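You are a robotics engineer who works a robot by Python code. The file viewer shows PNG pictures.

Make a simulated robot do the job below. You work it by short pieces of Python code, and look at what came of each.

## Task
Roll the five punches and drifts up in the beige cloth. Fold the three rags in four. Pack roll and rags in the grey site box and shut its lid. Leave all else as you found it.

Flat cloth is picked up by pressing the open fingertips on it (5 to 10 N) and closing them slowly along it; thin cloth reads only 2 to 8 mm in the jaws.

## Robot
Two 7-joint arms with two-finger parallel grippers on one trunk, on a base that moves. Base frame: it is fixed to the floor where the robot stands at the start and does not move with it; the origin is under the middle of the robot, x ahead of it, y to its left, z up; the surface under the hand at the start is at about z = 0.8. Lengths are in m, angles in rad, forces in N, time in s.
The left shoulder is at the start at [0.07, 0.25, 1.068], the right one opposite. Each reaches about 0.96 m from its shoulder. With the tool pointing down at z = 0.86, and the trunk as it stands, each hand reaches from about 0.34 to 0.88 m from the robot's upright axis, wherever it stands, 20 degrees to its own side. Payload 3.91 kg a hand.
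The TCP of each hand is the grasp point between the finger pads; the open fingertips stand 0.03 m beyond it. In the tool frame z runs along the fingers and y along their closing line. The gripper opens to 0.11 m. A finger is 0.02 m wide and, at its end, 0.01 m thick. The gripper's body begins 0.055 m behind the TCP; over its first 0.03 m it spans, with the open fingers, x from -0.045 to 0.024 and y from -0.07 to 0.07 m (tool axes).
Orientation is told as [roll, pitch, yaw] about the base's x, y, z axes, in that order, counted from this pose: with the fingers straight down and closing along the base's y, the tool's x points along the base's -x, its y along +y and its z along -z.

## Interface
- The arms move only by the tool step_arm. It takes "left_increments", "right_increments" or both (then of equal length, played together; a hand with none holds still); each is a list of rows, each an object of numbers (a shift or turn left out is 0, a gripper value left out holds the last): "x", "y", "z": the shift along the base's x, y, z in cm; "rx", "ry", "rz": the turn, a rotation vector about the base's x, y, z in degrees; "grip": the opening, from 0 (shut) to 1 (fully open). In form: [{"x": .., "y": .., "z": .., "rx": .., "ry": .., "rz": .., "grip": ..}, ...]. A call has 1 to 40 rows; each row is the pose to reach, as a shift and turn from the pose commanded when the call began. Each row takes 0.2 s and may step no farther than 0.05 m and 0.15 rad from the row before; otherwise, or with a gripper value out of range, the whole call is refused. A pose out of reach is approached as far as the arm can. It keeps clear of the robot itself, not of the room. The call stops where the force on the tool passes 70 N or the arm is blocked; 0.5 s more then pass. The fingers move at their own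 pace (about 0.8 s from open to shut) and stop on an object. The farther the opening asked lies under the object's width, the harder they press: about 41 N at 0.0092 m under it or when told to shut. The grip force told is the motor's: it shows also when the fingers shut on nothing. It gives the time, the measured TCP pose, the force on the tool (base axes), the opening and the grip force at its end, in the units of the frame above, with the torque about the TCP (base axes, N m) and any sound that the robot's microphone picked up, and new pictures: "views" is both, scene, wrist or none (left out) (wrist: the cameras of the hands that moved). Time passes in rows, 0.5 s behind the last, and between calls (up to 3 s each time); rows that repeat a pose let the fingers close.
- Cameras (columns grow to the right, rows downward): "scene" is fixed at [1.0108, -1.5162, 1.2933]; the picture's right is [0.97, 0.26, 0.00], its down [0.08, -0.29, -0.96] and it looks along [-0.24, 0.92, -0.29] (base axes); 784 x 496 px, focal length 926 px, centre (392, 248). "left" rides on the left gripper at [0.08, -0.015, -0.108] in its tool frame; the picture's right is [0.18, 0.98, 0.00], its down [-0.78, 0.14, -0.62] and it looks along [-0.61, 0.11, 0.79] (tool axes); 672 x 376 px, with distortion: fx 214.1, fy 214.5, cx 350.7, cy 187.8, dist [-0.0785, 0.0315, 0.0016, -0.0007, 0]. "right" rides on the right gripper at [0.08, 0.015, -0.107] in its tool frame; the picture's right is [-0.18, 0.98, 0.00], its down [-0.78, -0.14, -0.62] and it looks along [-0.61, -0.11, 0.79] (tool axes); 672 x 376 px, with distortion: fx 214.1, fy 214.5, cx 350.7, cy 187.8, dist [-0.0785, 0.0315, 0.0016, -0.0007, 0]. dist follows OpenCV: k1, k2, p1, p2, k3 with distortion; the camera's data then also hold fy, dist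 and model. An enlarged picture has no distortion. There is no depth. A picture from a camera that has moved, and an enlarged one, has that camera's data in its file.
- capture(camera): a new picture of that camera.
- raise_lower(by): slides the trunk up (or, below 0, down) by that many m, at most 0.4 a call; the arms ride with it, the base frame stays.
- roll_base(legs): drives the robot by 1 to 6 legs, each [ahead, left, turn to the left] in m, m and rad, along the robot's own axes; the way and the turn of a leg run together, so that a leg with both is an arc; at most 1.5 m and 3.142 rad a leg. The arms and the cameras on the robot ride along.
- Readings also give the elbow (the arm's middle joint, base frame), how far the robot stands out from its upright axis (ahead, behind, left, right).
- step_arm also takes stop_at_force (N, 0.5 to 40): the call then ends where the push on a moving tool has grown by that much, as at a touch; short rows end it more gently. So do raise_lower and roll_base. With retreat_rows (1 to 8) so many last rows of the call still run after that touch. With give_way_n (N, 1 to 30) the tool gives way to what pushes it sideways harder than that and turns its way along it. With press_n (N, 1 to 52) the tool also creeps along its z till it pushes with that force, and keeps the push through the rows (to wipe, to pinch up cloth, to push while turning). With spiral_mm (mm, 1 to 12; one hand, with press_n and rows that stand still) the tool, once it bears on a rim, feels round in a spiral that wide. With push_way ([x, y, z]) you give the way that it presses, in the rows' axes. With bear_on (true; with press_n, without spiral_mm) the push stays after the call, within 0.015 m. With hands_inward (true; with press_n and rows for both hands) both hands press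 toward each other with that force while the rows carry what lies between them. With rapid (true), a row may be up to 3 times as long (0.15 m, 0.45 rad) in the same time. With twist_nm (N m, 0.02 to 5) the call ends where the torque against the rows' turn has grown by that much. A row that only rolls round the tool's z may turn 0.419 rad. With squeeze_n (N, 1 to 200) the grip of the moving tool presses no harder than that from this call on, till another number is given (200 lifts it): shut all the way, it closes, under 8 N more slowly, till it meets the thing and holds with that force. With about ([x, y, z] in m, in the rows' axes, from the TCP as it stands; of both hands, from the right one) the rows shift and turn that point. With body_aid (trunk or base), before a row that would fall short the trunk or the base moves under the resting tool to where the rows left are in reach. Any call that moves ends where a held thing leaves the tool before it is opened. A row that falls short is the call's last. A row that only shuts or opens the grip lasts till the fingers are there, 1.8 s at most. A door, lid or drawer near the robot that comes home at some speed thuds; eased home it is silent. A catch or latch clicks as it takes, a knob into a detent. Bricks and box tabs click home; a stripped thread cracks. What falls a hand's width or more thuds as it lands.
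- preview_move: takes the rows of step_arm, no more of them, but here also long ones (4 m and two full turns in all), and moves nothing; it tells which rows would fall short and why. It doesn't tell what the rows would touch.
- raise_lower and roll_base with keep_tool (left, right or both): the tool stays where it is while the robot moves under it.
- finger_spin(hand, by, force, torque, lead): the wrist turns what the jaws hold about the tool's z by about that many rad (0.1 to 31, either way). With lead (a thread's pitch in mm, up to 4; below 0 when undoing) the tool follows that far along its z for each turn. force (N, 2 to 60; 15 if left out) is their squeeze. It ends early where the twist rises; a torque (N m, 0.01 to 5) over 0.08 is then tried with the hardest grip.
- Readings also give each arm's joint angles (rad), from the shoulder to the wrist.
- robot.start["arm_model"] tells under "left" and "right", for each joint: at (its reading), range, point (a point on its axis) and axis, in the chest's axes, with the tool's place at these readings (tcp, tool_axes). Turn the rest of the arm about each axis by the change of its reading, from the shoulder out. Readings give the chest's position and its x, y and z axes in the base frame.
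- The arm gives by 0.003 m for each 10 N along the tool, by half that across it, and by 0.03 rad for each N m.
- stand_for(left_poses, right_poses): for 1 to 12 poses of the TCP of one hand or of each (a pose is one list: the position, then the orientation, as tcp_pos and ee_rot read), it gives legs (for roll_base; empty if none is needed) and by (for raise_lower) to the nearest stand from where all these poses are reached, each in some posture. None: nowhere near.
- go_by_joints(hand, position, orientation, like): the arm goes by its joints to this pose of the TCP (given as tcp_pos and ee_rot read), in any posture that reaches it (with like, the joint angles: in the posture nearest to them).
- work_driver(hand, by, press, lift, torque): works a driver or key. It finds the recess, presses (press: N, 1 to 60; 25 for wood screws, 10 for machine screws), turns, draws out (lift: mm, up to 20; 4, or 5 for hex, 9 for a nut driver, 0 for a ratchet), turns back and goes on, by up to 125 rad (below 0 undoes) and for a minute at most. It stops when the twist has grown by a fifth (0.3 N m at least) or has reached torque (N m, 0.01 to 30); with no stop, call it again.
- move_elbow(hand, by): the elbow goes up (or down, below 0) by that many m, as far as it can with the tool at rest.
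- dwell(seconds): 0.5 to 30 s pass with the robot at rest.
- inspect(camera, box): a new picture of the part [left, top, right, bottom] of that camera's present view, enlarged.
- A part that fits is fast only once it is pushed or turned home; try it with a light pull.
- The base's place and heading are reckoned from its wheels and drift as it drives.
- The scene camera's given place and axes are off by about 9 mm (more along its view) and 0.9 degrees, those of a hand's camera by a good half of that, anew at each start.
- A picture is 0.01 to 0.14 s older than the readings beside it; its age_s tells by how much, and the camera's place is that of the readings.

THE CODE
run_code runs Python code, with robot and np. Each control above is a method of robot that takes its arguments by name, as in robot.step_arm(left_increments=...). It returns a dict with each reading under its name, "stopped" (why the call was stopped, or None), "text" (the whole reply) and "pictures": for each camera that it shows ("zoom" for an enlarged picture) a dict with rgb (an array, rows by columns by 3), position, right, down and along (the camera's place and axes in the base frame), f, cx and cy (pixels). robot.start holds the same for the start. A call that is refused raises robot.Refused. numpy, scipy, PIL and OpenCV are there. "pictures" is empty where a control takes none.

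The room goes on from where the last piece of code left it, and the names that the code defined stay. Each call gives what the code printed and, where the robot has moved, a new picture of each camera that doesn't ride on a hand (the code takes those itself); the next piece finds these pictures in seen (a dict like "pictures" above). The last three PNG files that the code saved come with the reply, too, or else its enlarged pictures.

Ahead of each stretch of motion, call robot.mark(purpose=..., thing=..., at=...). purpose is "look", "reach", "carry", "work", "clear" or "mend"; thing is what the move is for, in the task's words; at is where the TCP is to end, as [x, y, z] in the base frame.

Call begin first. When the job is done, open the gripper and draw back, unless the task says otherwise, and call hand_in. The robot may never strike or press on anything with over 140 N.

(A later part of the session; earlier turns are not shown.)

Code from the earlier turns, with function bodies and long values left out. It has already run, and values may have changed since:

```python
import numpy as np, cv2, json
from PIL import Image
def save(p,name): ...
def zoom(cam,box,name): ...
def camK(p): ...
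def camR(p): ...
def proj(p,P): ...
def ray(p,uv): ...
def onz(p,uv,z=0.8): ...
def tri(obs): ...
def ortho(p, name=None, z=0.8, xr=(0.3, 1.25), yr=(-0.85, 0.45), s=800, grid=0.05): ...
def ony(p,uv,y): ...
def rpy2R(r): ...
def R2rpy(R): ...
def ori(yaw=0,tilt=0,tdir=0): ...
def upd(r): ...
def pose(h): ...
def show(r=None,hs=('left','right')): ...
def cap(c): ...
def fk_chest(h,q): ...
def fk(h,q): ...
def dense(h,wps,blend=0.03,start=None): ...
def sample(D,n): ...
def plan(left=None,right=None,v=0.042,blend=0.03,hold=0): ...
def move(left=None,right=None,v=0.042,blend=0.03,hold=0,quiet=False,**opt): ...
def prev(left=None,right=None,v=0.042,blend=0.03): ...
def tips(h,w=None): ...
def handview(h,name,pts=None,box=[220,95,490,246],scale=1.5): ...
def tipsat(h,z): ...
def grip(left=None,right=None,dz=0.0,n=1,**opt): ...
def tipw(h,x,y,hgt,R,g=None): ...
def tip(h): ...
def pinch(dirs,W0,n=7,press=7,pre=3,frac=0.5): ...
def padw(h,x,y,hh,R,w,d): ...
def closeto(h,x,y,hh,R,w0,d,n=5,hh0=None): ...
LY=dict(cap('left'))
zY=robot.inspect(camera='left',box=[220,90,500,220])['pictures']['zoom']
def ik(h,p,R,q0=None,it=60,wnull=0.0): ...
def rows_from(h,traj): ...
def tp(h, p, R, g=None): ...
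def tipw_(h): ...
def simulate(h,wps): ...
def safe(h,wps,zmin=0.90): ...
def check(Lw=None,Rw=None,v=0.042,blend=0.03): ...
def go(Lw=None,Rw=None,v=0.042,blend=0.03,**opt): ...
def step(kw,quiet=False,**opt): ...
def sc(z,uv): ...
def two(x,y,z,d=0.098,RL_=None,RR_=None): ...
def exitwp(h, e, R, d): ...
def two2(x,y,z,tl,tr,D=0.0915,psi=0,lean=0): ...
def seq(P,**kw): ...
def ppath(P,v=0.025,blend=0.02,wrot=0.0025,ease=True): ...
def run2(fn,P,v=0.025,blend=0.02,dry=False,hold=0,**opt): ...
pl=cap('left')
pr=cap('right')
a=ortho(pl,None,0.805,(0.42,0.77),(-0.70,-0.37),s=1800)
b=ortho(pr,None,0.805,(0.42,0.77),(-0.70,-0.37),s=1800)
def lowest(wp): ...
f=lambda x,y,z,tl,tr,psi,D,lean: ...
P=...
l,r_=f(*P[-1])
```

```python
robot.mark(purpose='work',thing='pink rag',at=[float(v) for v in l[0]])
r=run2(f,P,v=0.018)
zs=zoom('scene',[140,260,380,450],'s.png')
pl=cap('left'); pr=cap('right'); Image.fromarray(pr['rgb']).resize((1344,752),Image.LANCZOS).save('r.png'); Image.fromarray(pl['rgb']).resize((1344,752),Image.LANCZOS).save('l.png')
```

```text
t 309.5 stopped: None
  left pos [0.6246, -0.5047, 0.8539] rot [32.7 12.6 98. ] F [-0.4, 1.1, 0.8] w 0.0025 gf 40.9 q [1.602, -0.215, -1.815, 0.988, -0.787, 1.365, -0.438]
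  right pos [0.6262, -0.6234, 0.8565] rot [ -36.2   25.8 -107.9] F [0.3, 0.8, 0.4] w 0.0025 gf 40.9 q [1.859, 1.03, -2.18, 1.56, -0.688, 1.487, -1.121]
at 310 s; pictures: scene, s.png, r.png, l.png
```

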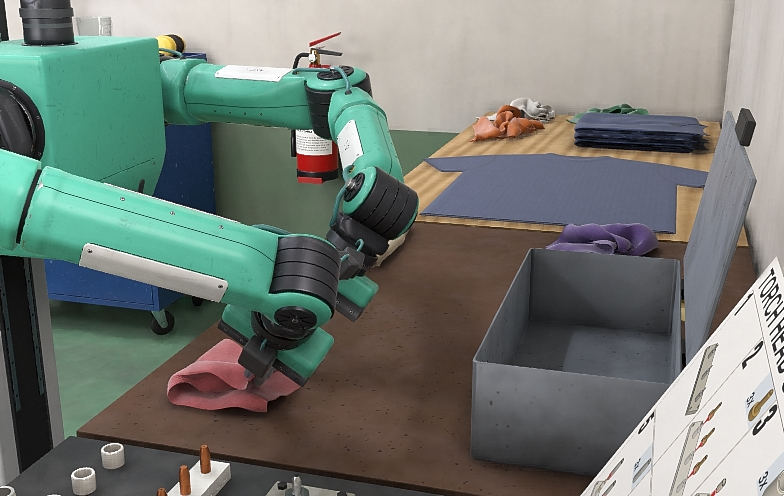

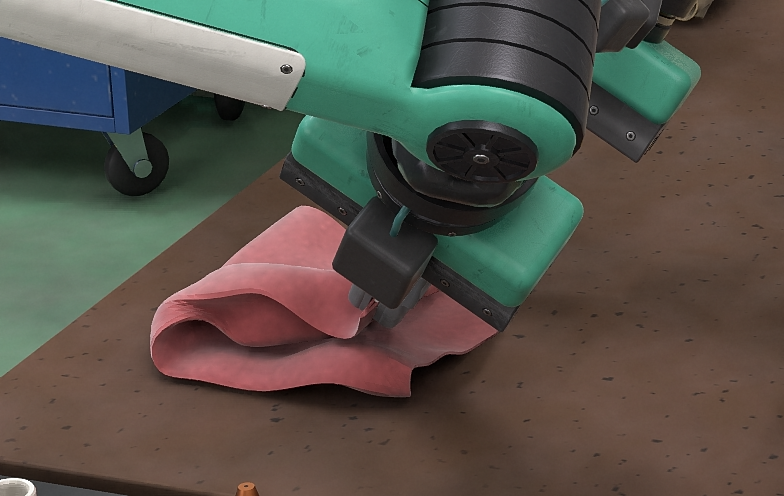

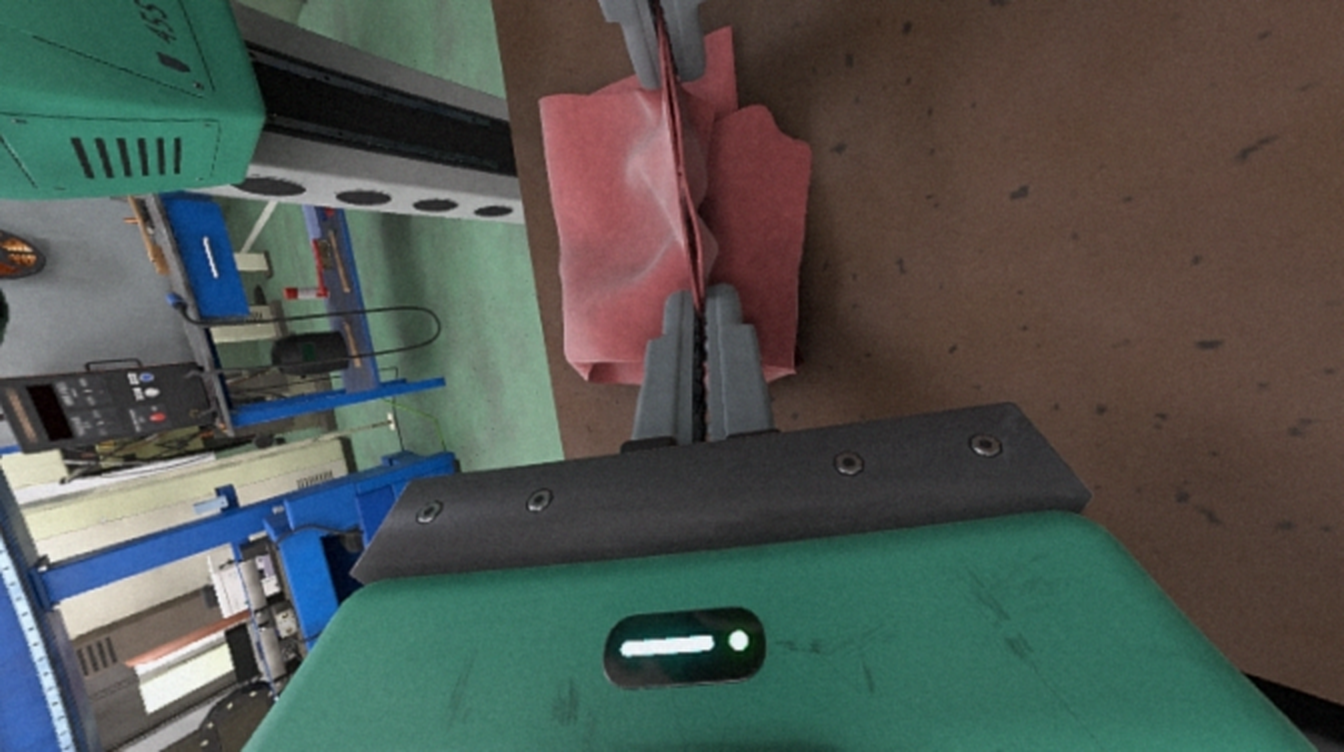

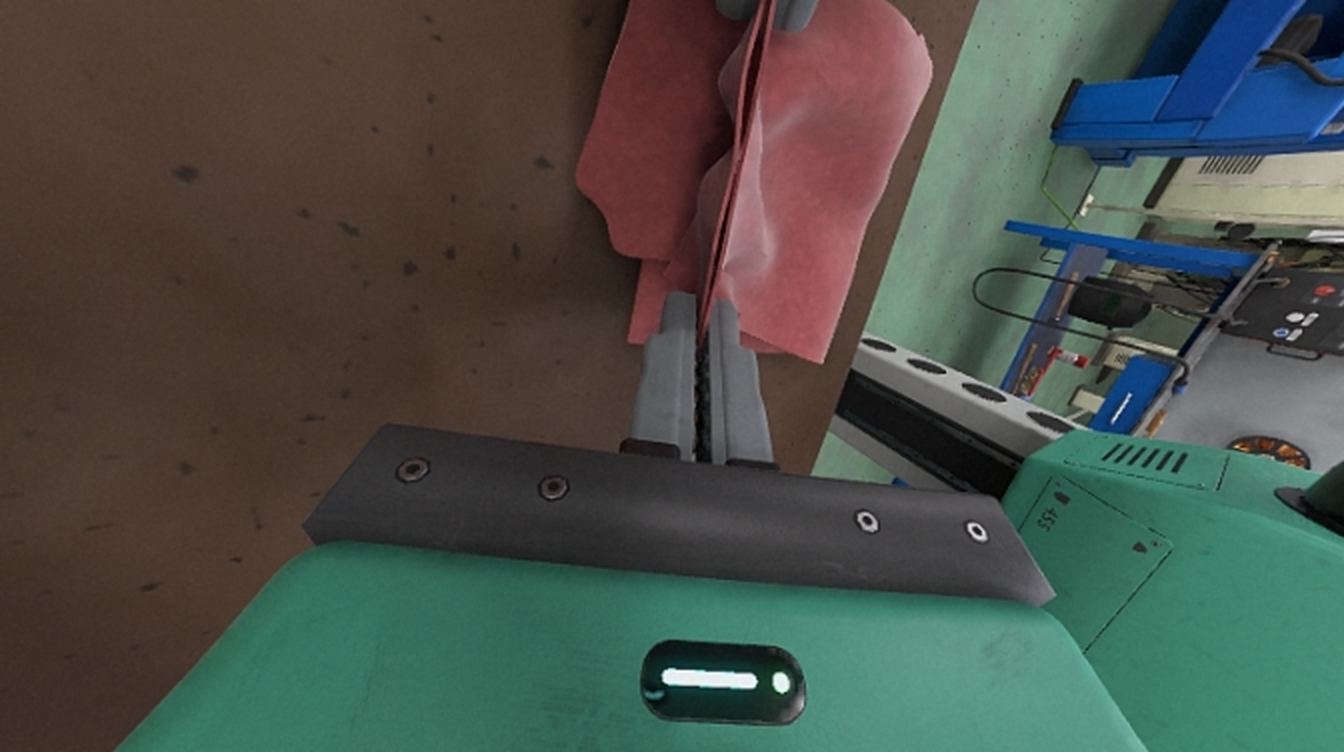

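```python
pl_,Rl_=pose('left'); pr_,Rr_=pose('right')
Lw=[(pl_+[0.002,0,0.004],Rl_,0.022),(pl_+[0.035,0.005,0.022],Rl_,0.035),tp('left',[0.68,-0.44,0.93],ori(90,20,-90),0.04)]
Rw=[(pr_+[0.002,0,0.004],Rr_,0.022),(pr_+[0.035,-0.005,0.022],Rr_,0.035),tp('right',[0.66,-0.61,0.93],ori(-90,30,90),0.04)]
robot.mark(purpose='clear',thing='pink rag',at=[float(v) for v in Lw[-1][0]])
kw={'left_increments':rows_from('left',[Lw[0]]*2),'right_increments':rows_from('right',[Rw[0]]*2)}
k2=plan(Lw,Rw,v=0.02,blend=0.02)
for k in kw:
    for row in k2[k]: row['grip']=max(row.get('grip',0),0.2)
    kw[k]+=k2[k]
print(robot.preview_move(**kw)['text'],safe('left',Lw)[:2],safe('right',Rw)[:2])
r=step(kw)
zs=zoom('scene',[140,280,340,430],'s.png')
pl=cap('left'); pr=cap('right')
a=ortho(pl,None,0.81,(0.42,0.77),(-0.72,-0.39),s=1800); b=ortho(pr,None,0.81,(0.42,0.77),(-0.72,-0.39),s=1800)
Image.fromarray(np.hstack([a,b])).save('o.png')
```

```text
every row is in reach (True, np.float64(1.079)) (True, np.float64(1.123))
t 313.1 stopped: None
  left pos [0.6805, -0.4293, 0.9582] rot [-0.2 20.4 89.7] F [-0.2, 1.0, 0.3] w 0.0397 gf 0.0 q [1.918, 0.056, -1.855, 1.422, -1.07, 1.033, -0.337]
  right pos [0.6606, -0.6256, 0.9561] rot [  0.1  30.1 -90. ] F [0.3, 0.3, -0.2] w 0.0397 gf 0.0 q [2.073, 1.183, -2.073, 1.752, -0.925, 1.26, -1.147]
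at 313 s; pictures: scene, s.png, o.png
```

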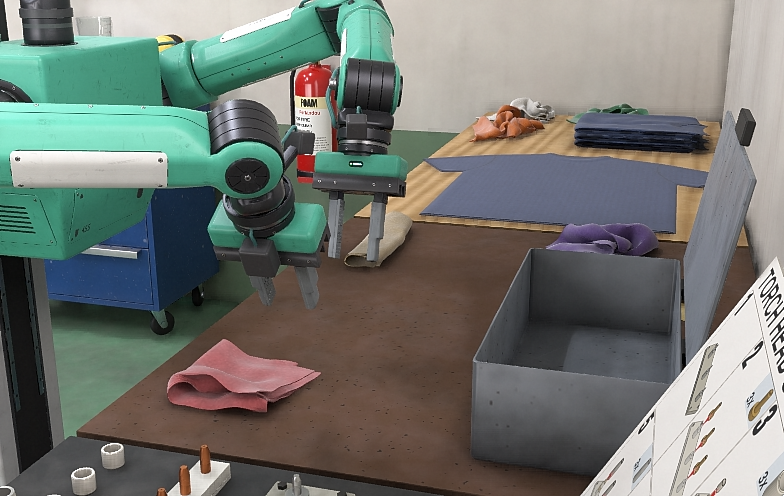

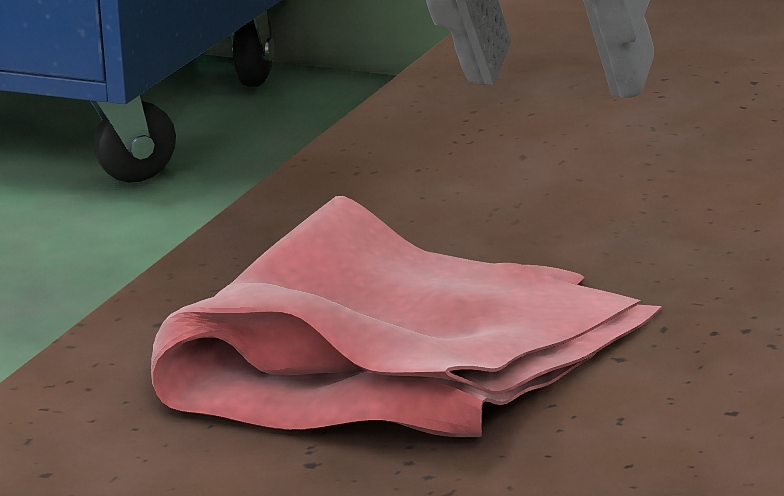

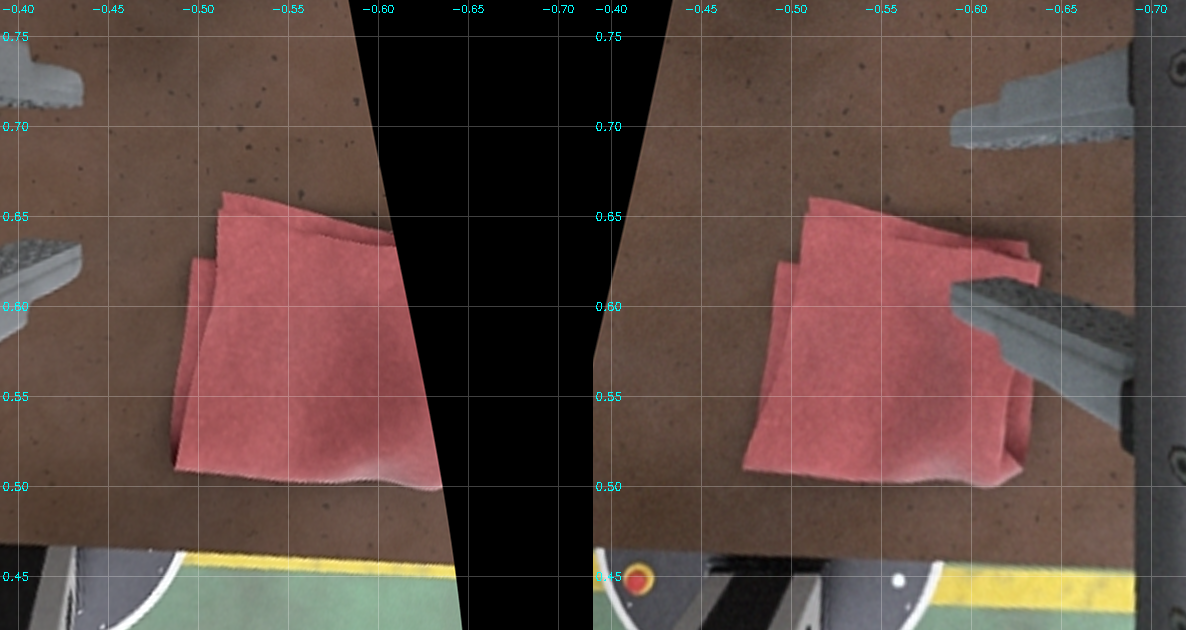

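```python
print(type(LY),type(zY)); 
Image.fromarray(zY['rgb']).resize((int(zY['rgb'].shape[1]*1.8),int(zY['rgb'].shape[0]*1.8)),Image.LANCZOS).save('a.png')
ortho(LY,'b.png',0.815,(0.82,1.2),(-0.33,0.2),s=2000)
print(zY['position'],LY['position'])
Image.fromarray(pl['rgb']).resize((1344,752),Image.LANCZOS).save('l.png')
```

```text
<class 'dict'> <class 'dict'>
[ 0.6586 -0.1145  1.0934] [ 0.6586 -0.1145  1.0934]
at 313 s; pictures: a.png, b.png, l.png
```

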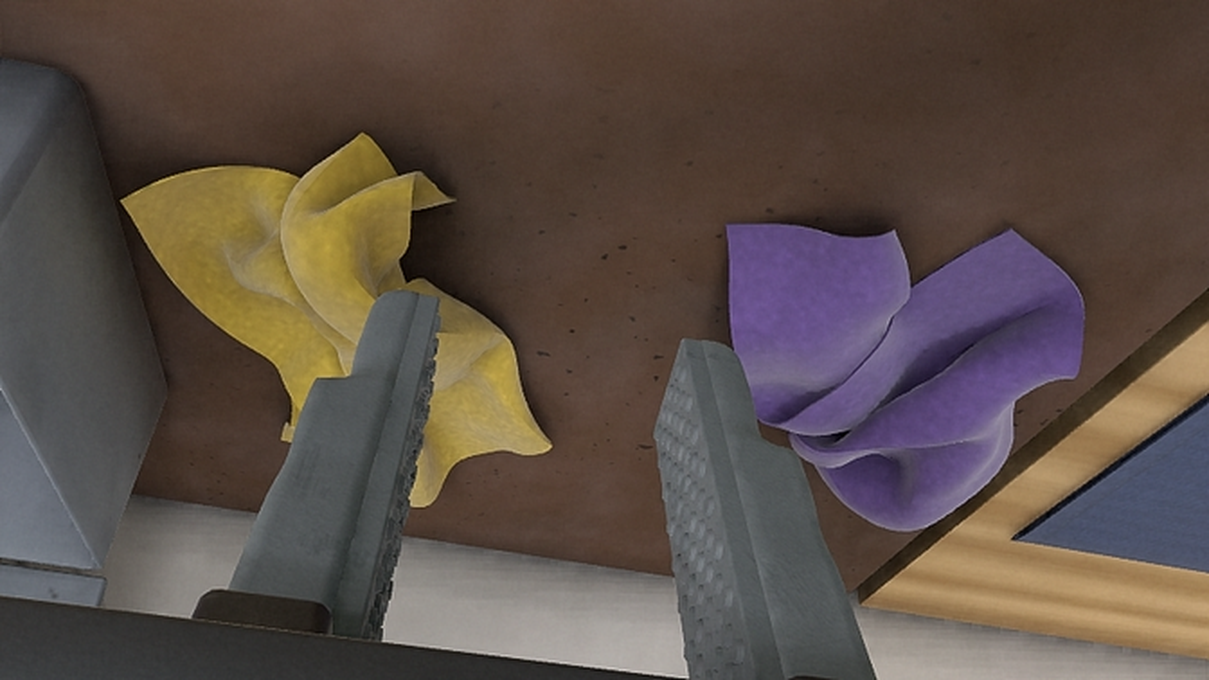

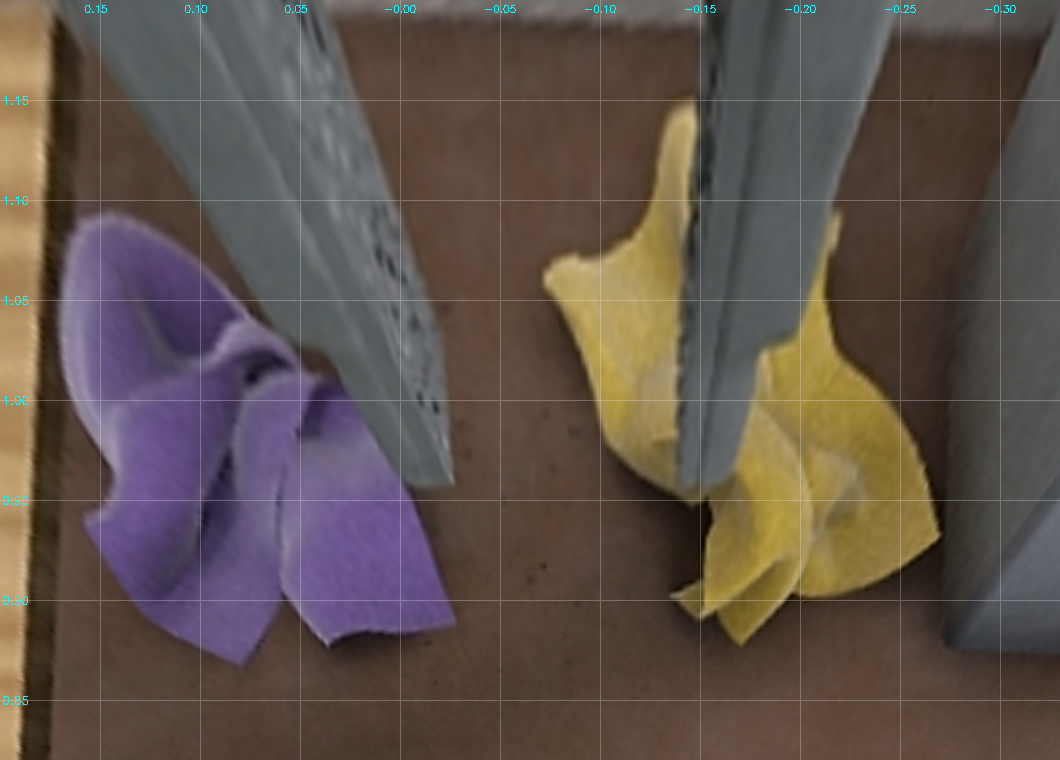

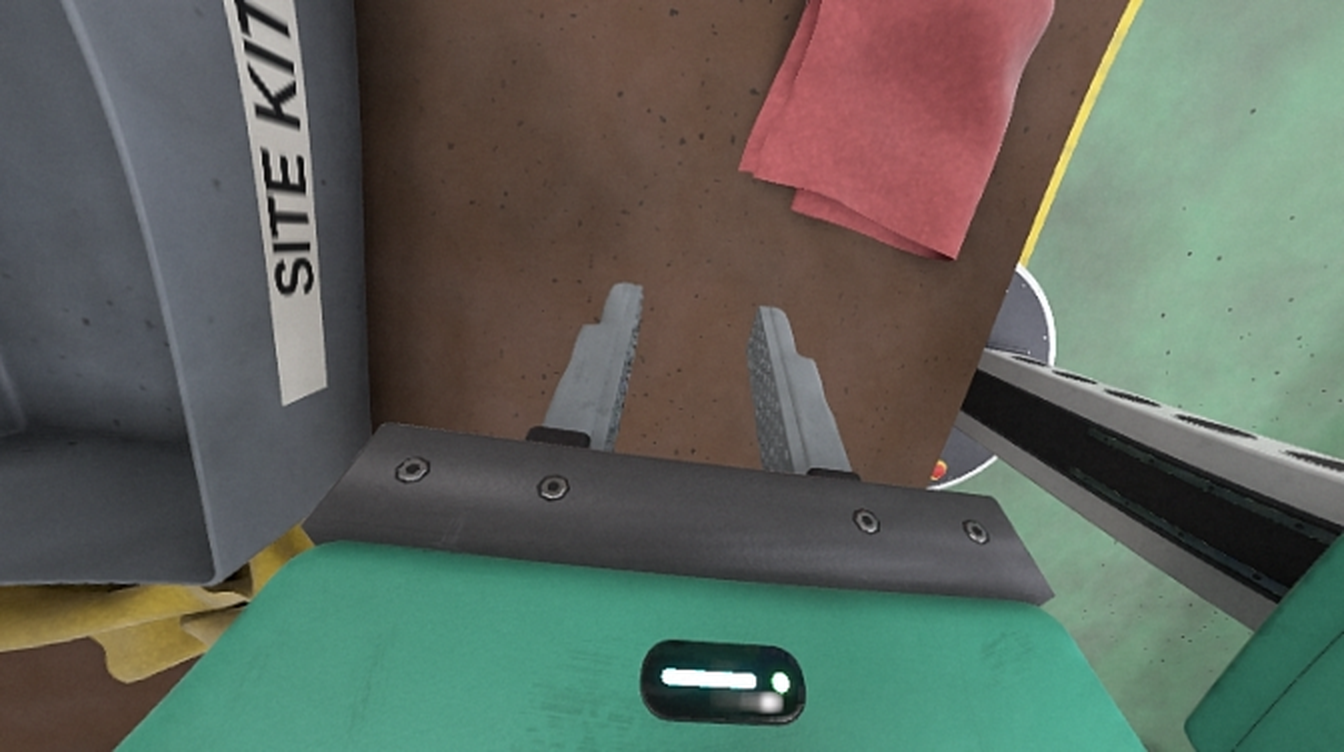

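```python
Lw=[tp('left',[0.72,-0.33,0.96],ori(90,12,-90),0.04),tp('left',[0.83,-0.13,0.93],ori(90,15,0),0.04)]
robot.mark(purpose='reach',thing='yellow rag',at=[float(v) for v in Lw[-1][0]])
r=go(Lw,None,v=0.04)
pl=cap('left'); Image.fromarray(pl['rgb']).resize((1344,752),Image.LANCZOS).save('l.png')
zl=handview('left','l2.png',box=[150,10,450,190],scale=1.8)
```

```text
t 315.5 stopped: None
  left pos [0.8221, -0.13, 0.9594] rot [-14.8  -0.2  90. ] F [-0.1, 0.4, 0.1] w 0.0397 gf 0.1 q [2.018, 0.424, -2.091, 1.428, -1.325, 1.168, -0.661]
at 316 s; pictures: scene, l.png, l2.png
```

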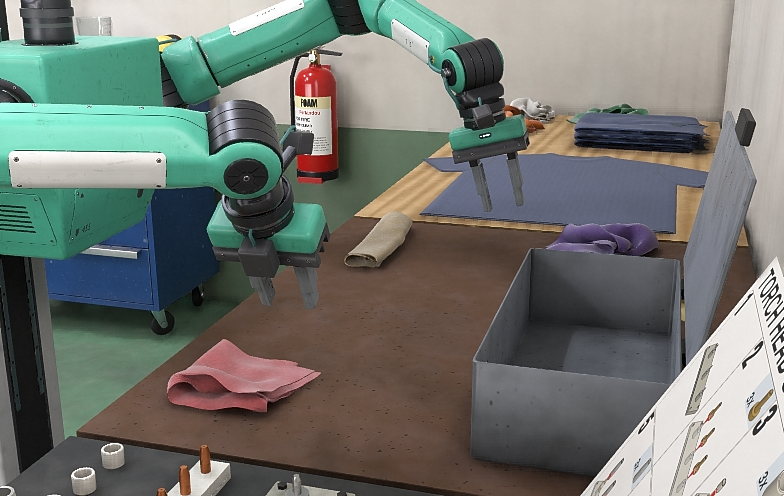

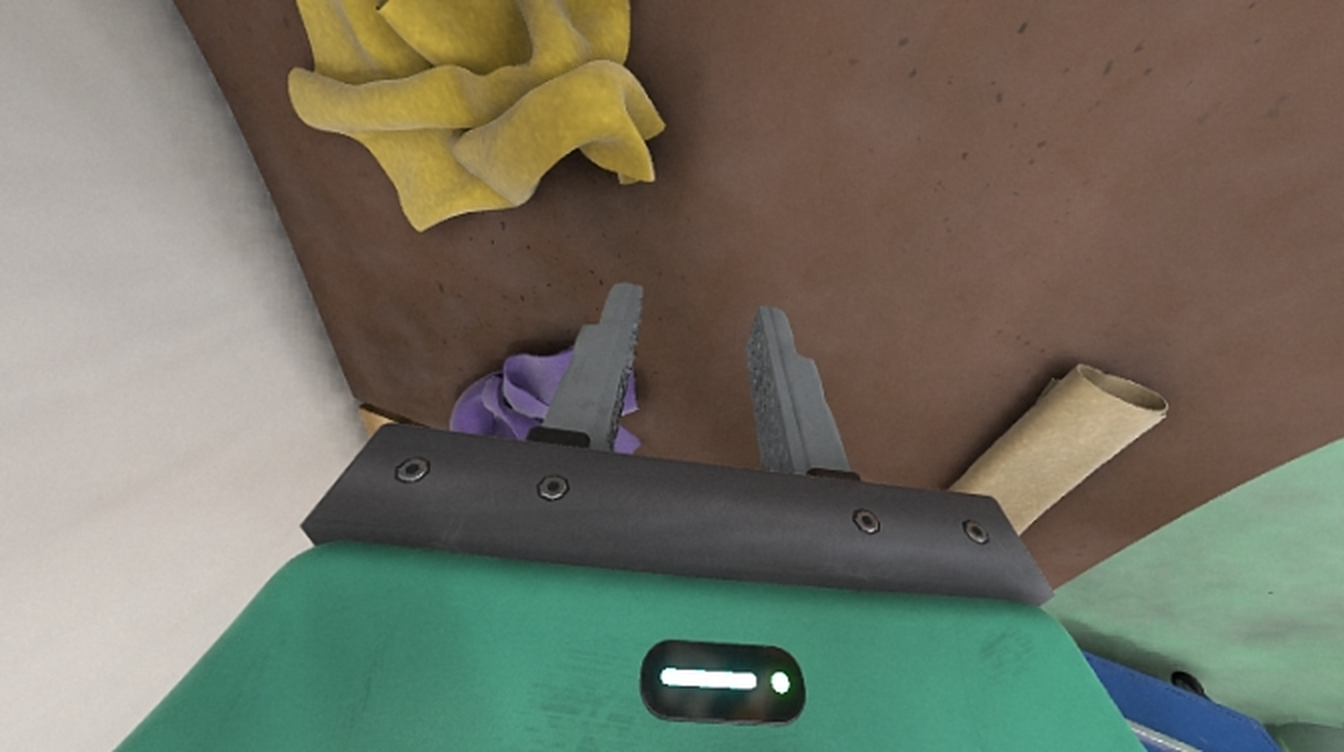

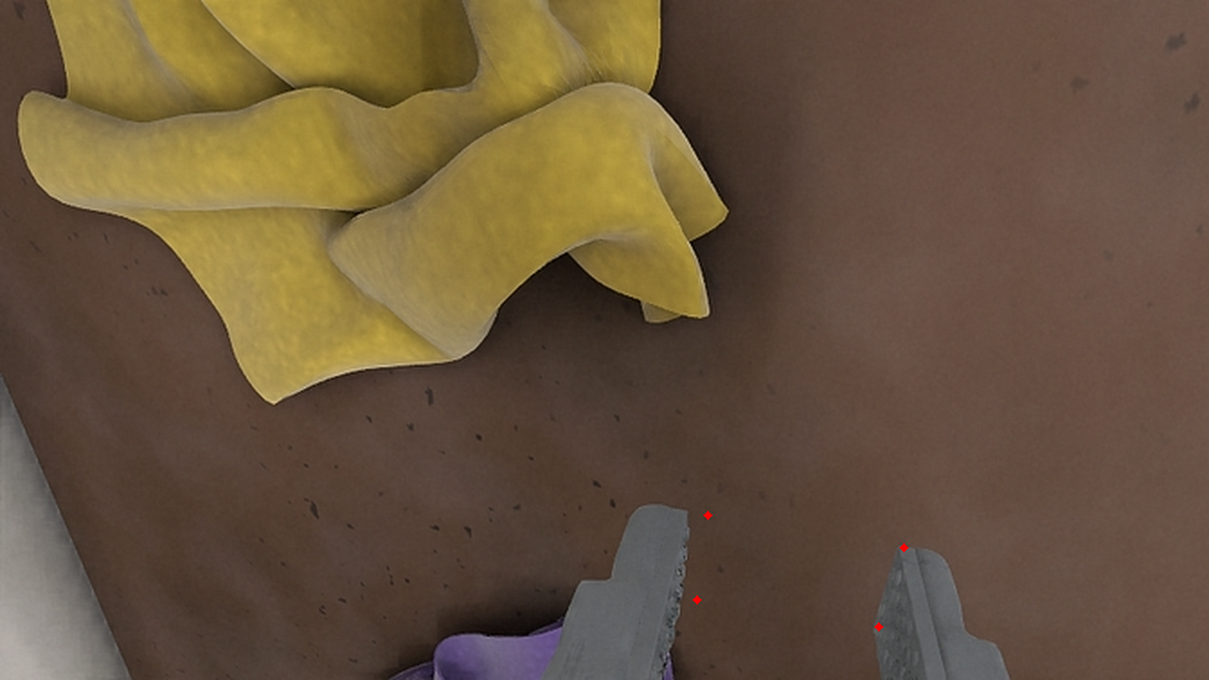

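```python
for a,b in[((728,210),(363,133)),((708,316),(418,172)),((650,322),(455,200)),((274,403),(551,448)),((655,150),(300,210)),((610,83),(284,240))]:
    print(a,tri([(zl,np.array(a)/1.8),(zY,np.array(b)/1.8)]))
z3=handview('left','l2.png',box=[270,15,360,105],scale=1.8)
im=zY['rgb'][50:170,130:290]; Image.fromarray(im).resize((960,720),Image.LANCZOS).save('a.png')
pr=cap('right'); z4=handview('right','r.png',box=[400,0,672,150],scale=1.8)
```

```text
(728, 210) (array([ 0.8953, -0.1727,  0.7953]), [0.0013497738229902951, 0.0013497738229903936])
(708, 316) (array([ 0.8897, -0.147 ,  0.8198]), [0.0021531475510823653, 0.0021531475510823553])
(650, 322) (array([ 0.9177, -0.1342,  0.7989]), [0.001633438573292721, 0.0016334385732928163])
(274, 403) (array([ 1.0729, -0.0681,  0.8101]), [0.0017924171587045065, 0.0017924171587047296])
(655, 150) (array([ 0.9039, -0.1887,  0.8354]), [0.0021051560443439243, 0.0021051560443437673])
(610, 83) (array([ 0.9199, -0.1985,  0.8338]), [0.0006606463286035388, 0.0006606463286036058])
at 316 s; pictures: l2.png, a.png, r.png
```

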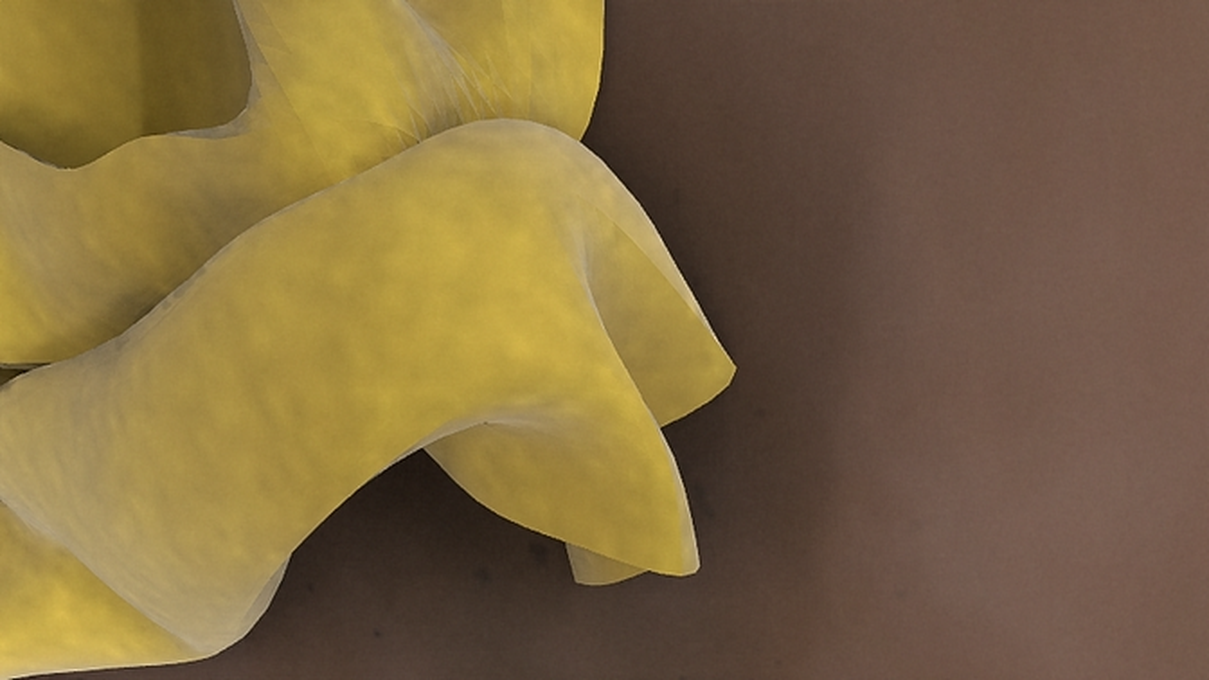

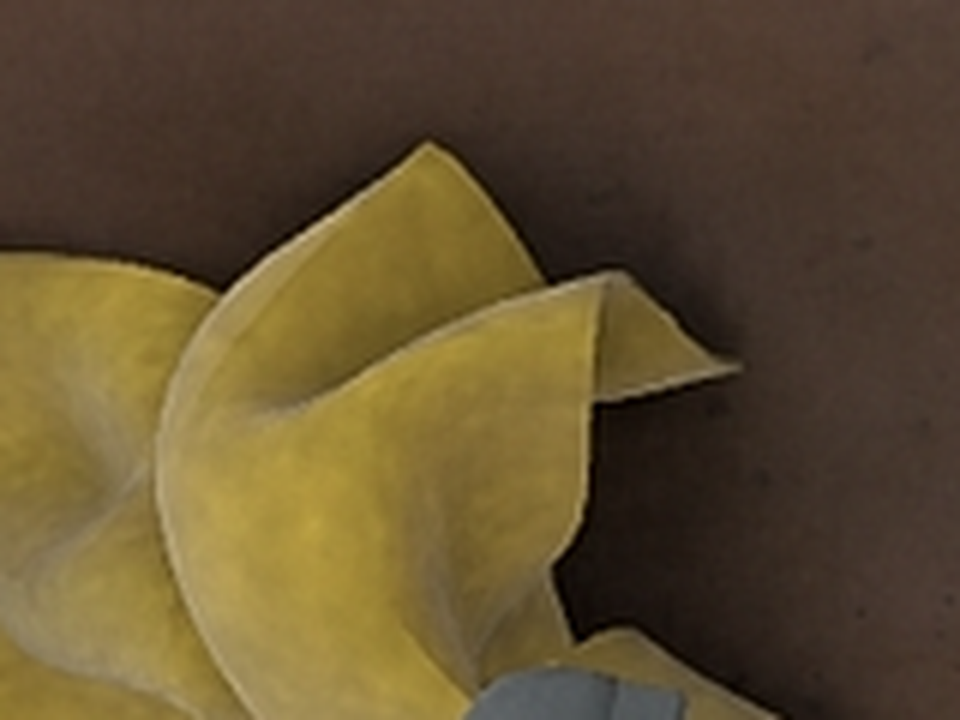

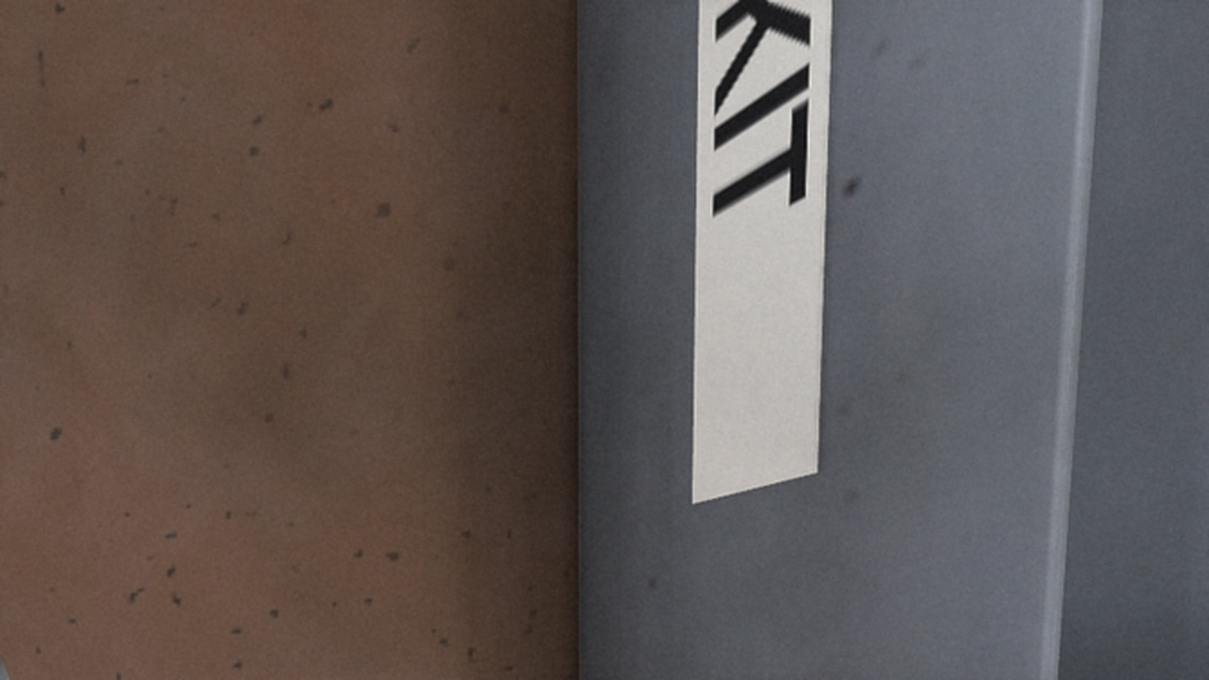

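```python
Rg=ori(108,5,0)
Lw=[tipw('left',0.897,-0.152,0.06,Rg,0.048),tipw('left',0.901,-0.153,0.003,Rg,0.048)]
robot.mark(purpose='reach',thing='yellow rag',at=[float(v) for v in Lw[-1][0]])
kw=plan(Lw,None,v=0.03); assert check(Lw,None)
kw['left_increments']+=[dict(kw['left_increments'][-1])]+[dict(kw['left_increments'][-1],grip=0.0)]*2
r=step(kw)
zl=handview('left','l.png',box=[150,30,500,230])
```

```text
t 318.4 stopped: None
  left pos [0.8985, -0.1526, 0.8352] rot [ -4.7   1.5 107.9] F [0.0, 0.7, 2.1] w 0.0034 gf 40.7 q [1.703, 0.18, -2.068, 0.859, -1.203, 1.236, -0.649]
at 318 s; pictures: scene, l.png
```

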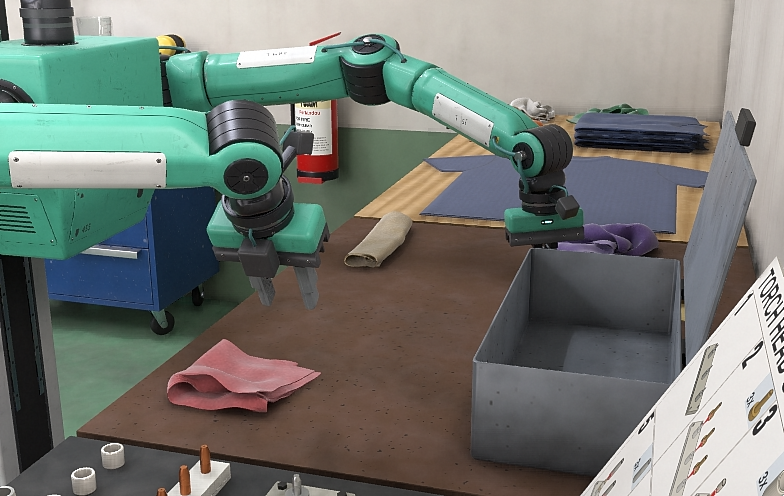

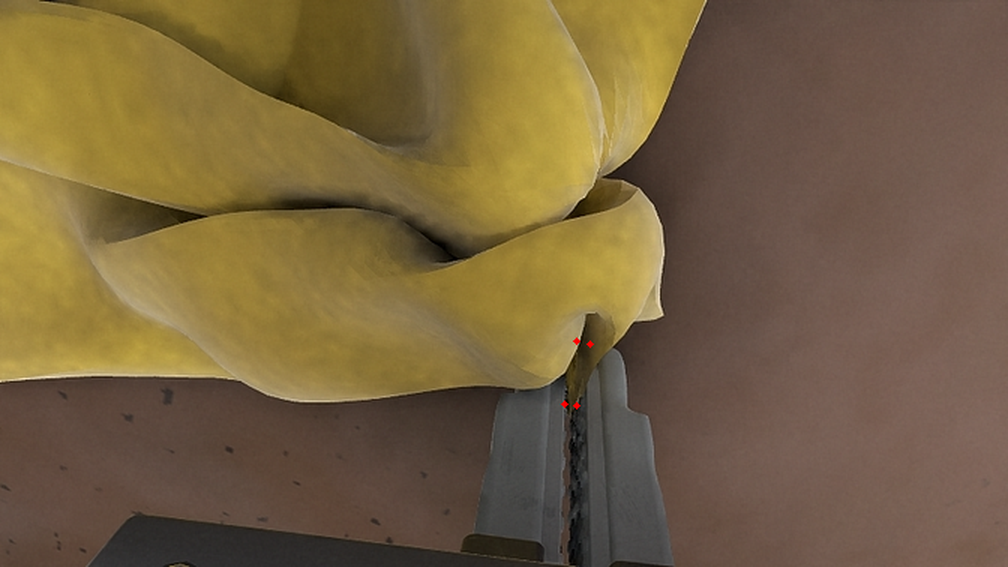

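```python
Lw=[tp('left',[0.88,-0.15,0.92],ori(105,8,-40)),tp('left',[0.78,-0.16,1.12],ori(97,22,-70)),tp('left',[0.68,-0.20,1.24],ori(90,35,-90))]
Rw=[tp('right',[0.67,-0.46,1.02],ori(-90,75,90),0.05)]
robot.mark(purpose='carry',thing='yellow rag',at=[float(v) for v in Lw[-1][0]])
r=go(Lw,Rw,v=0.035)
```

```text
t 322.1 stopped: None
  left pos [0.6793, -0.1833, 1.2638] rot [ 0.  34.9 90.5] F [-0.2, 1.4, 0.3] w 0.0031 gf 41.5 q [2.227, 0.588, -1.642, 1.419, -0.7, 1.435, -0.613]
  right pos [0.671, -0.4889, 1.0276] rot [  0.2  74.7 -89.6] F [0.7, 0.4, 0.0] w 0.0496 gf 0.1 q [1.77, 1.133, -1.808, 1.78, -0.208, 0.946, -1.47]
at 322 s; pictures: scene
```

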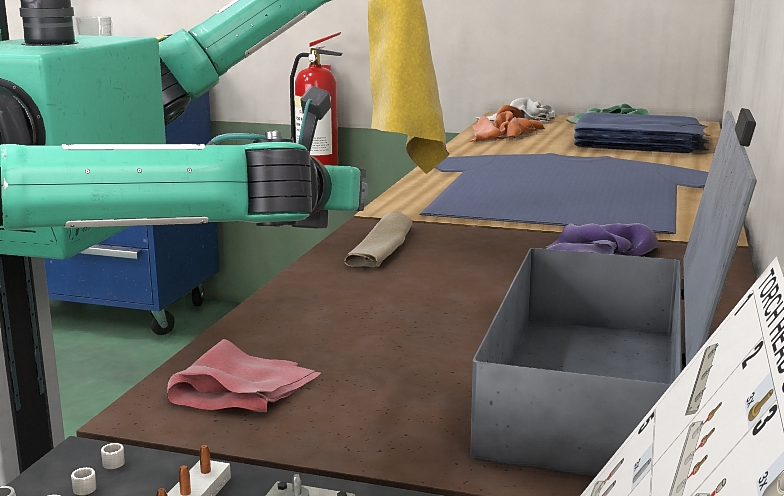

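```python
zs=zoom('scene',[250,0,500,280],'s.png')
pl=cap('left'); Image.fromarray(pl['rgb']).resize((1344,752),Image.LANCZOS).save('l.png')
pr=cap('right'); Image.fromarray(pr['rgb']).resize((1344,752),Image.LANCZOS).save('r.png')
```

```text
at 325 s; pictures: s.png, l.png, r.png
```

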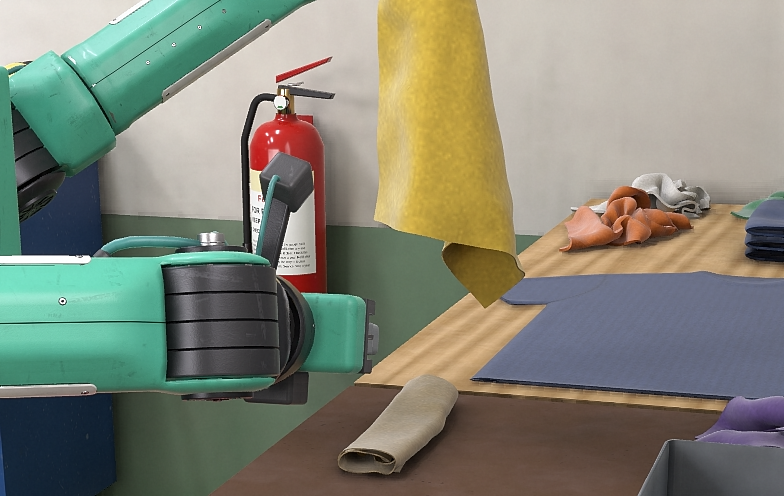

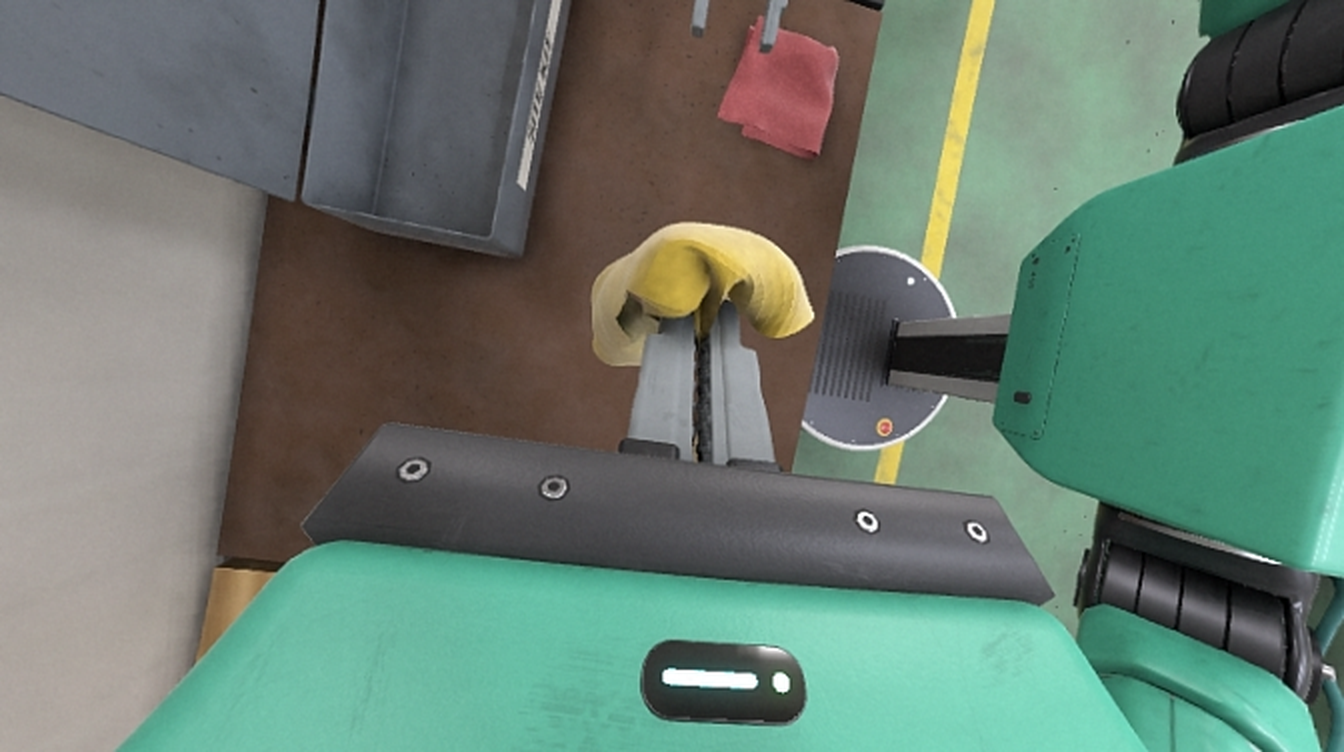

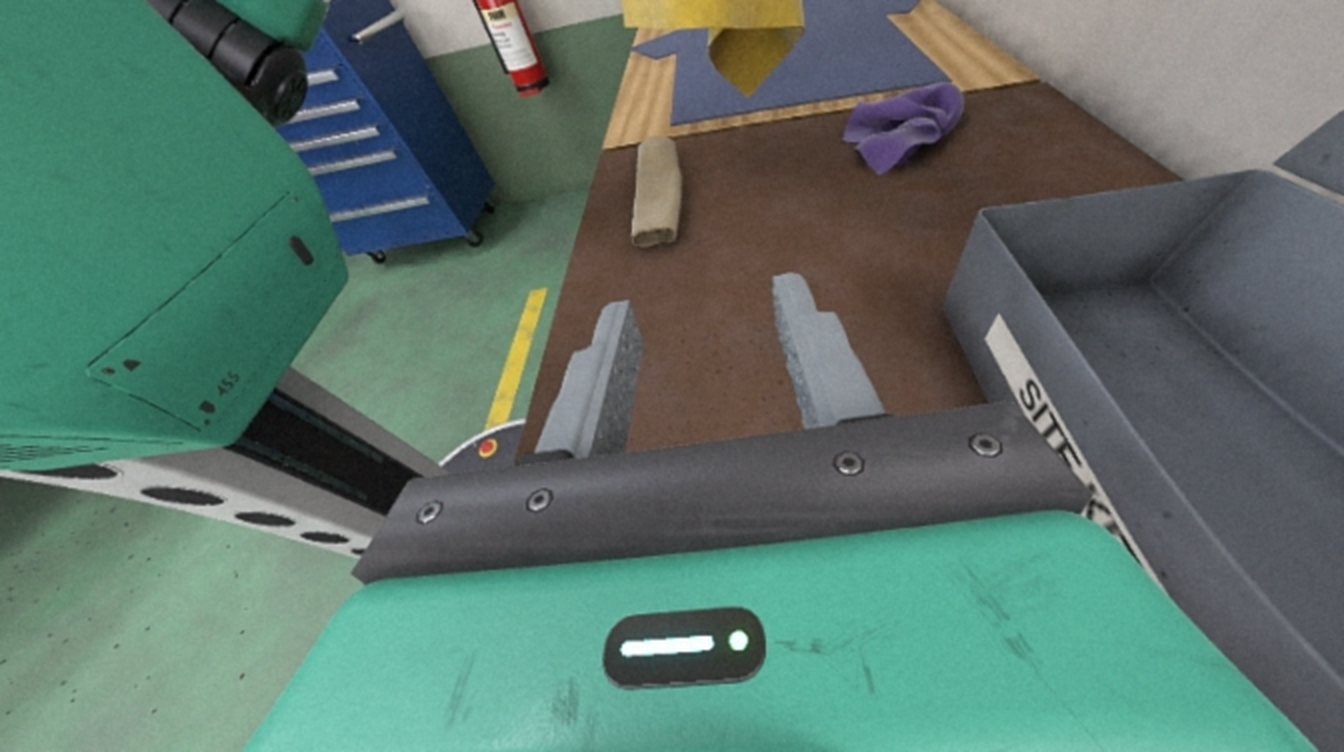

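```python
print(tri([(zs,sc(zs,(375,220))),(pr,np.array((625,25))/2),(pl,np.array((813,315))/2)]))
print(tri([(zs,sc(zs,(375,220))),(pr,np.array((625,25))/2)]))
print(tri([(zs,sc(zs,(486,308))),(pr,np.array((747,96))/2)]))
print(tri([(zs,sc(zs,(443,243))),(pr,np.array((709,30))/2)]))
print(tri([(zs,sc(zs,(524,275))),(pr,np.array((804,30))/2)]))
z2=zoom('scene',[350,0,470,180],'s.png')
zl=handview('left','l.png',box=[280,100,430,195],scale=1.8)
zr=handview('right','r.png',box=[295,0,425,60],scale=1.8)
```

```text
(array([ 0.6191, -0.2266,  1.0716]), [0.017954551003565394, 0.020593266499575328, 0.03844084710228153])
(array([ 0.6408, -0.2416,  1.0682]), [6.173763206380155e-05, 6.173763206369231e-05])
(array([ 0.7178, -0.1637,  0.9836]), [0.001268755385344414, 0.0012687553853442544])
(array([ 0.692 , -0.2165,  1.0487]), [0.0014892230709304963, 0.0014892230709302639])
(array([ 0.7586, -0.2022,  1.028 ]), [0.006914904066245806, 0.00691490406624558])
at 326 s; pictures: s.png, l.png, r.png
```

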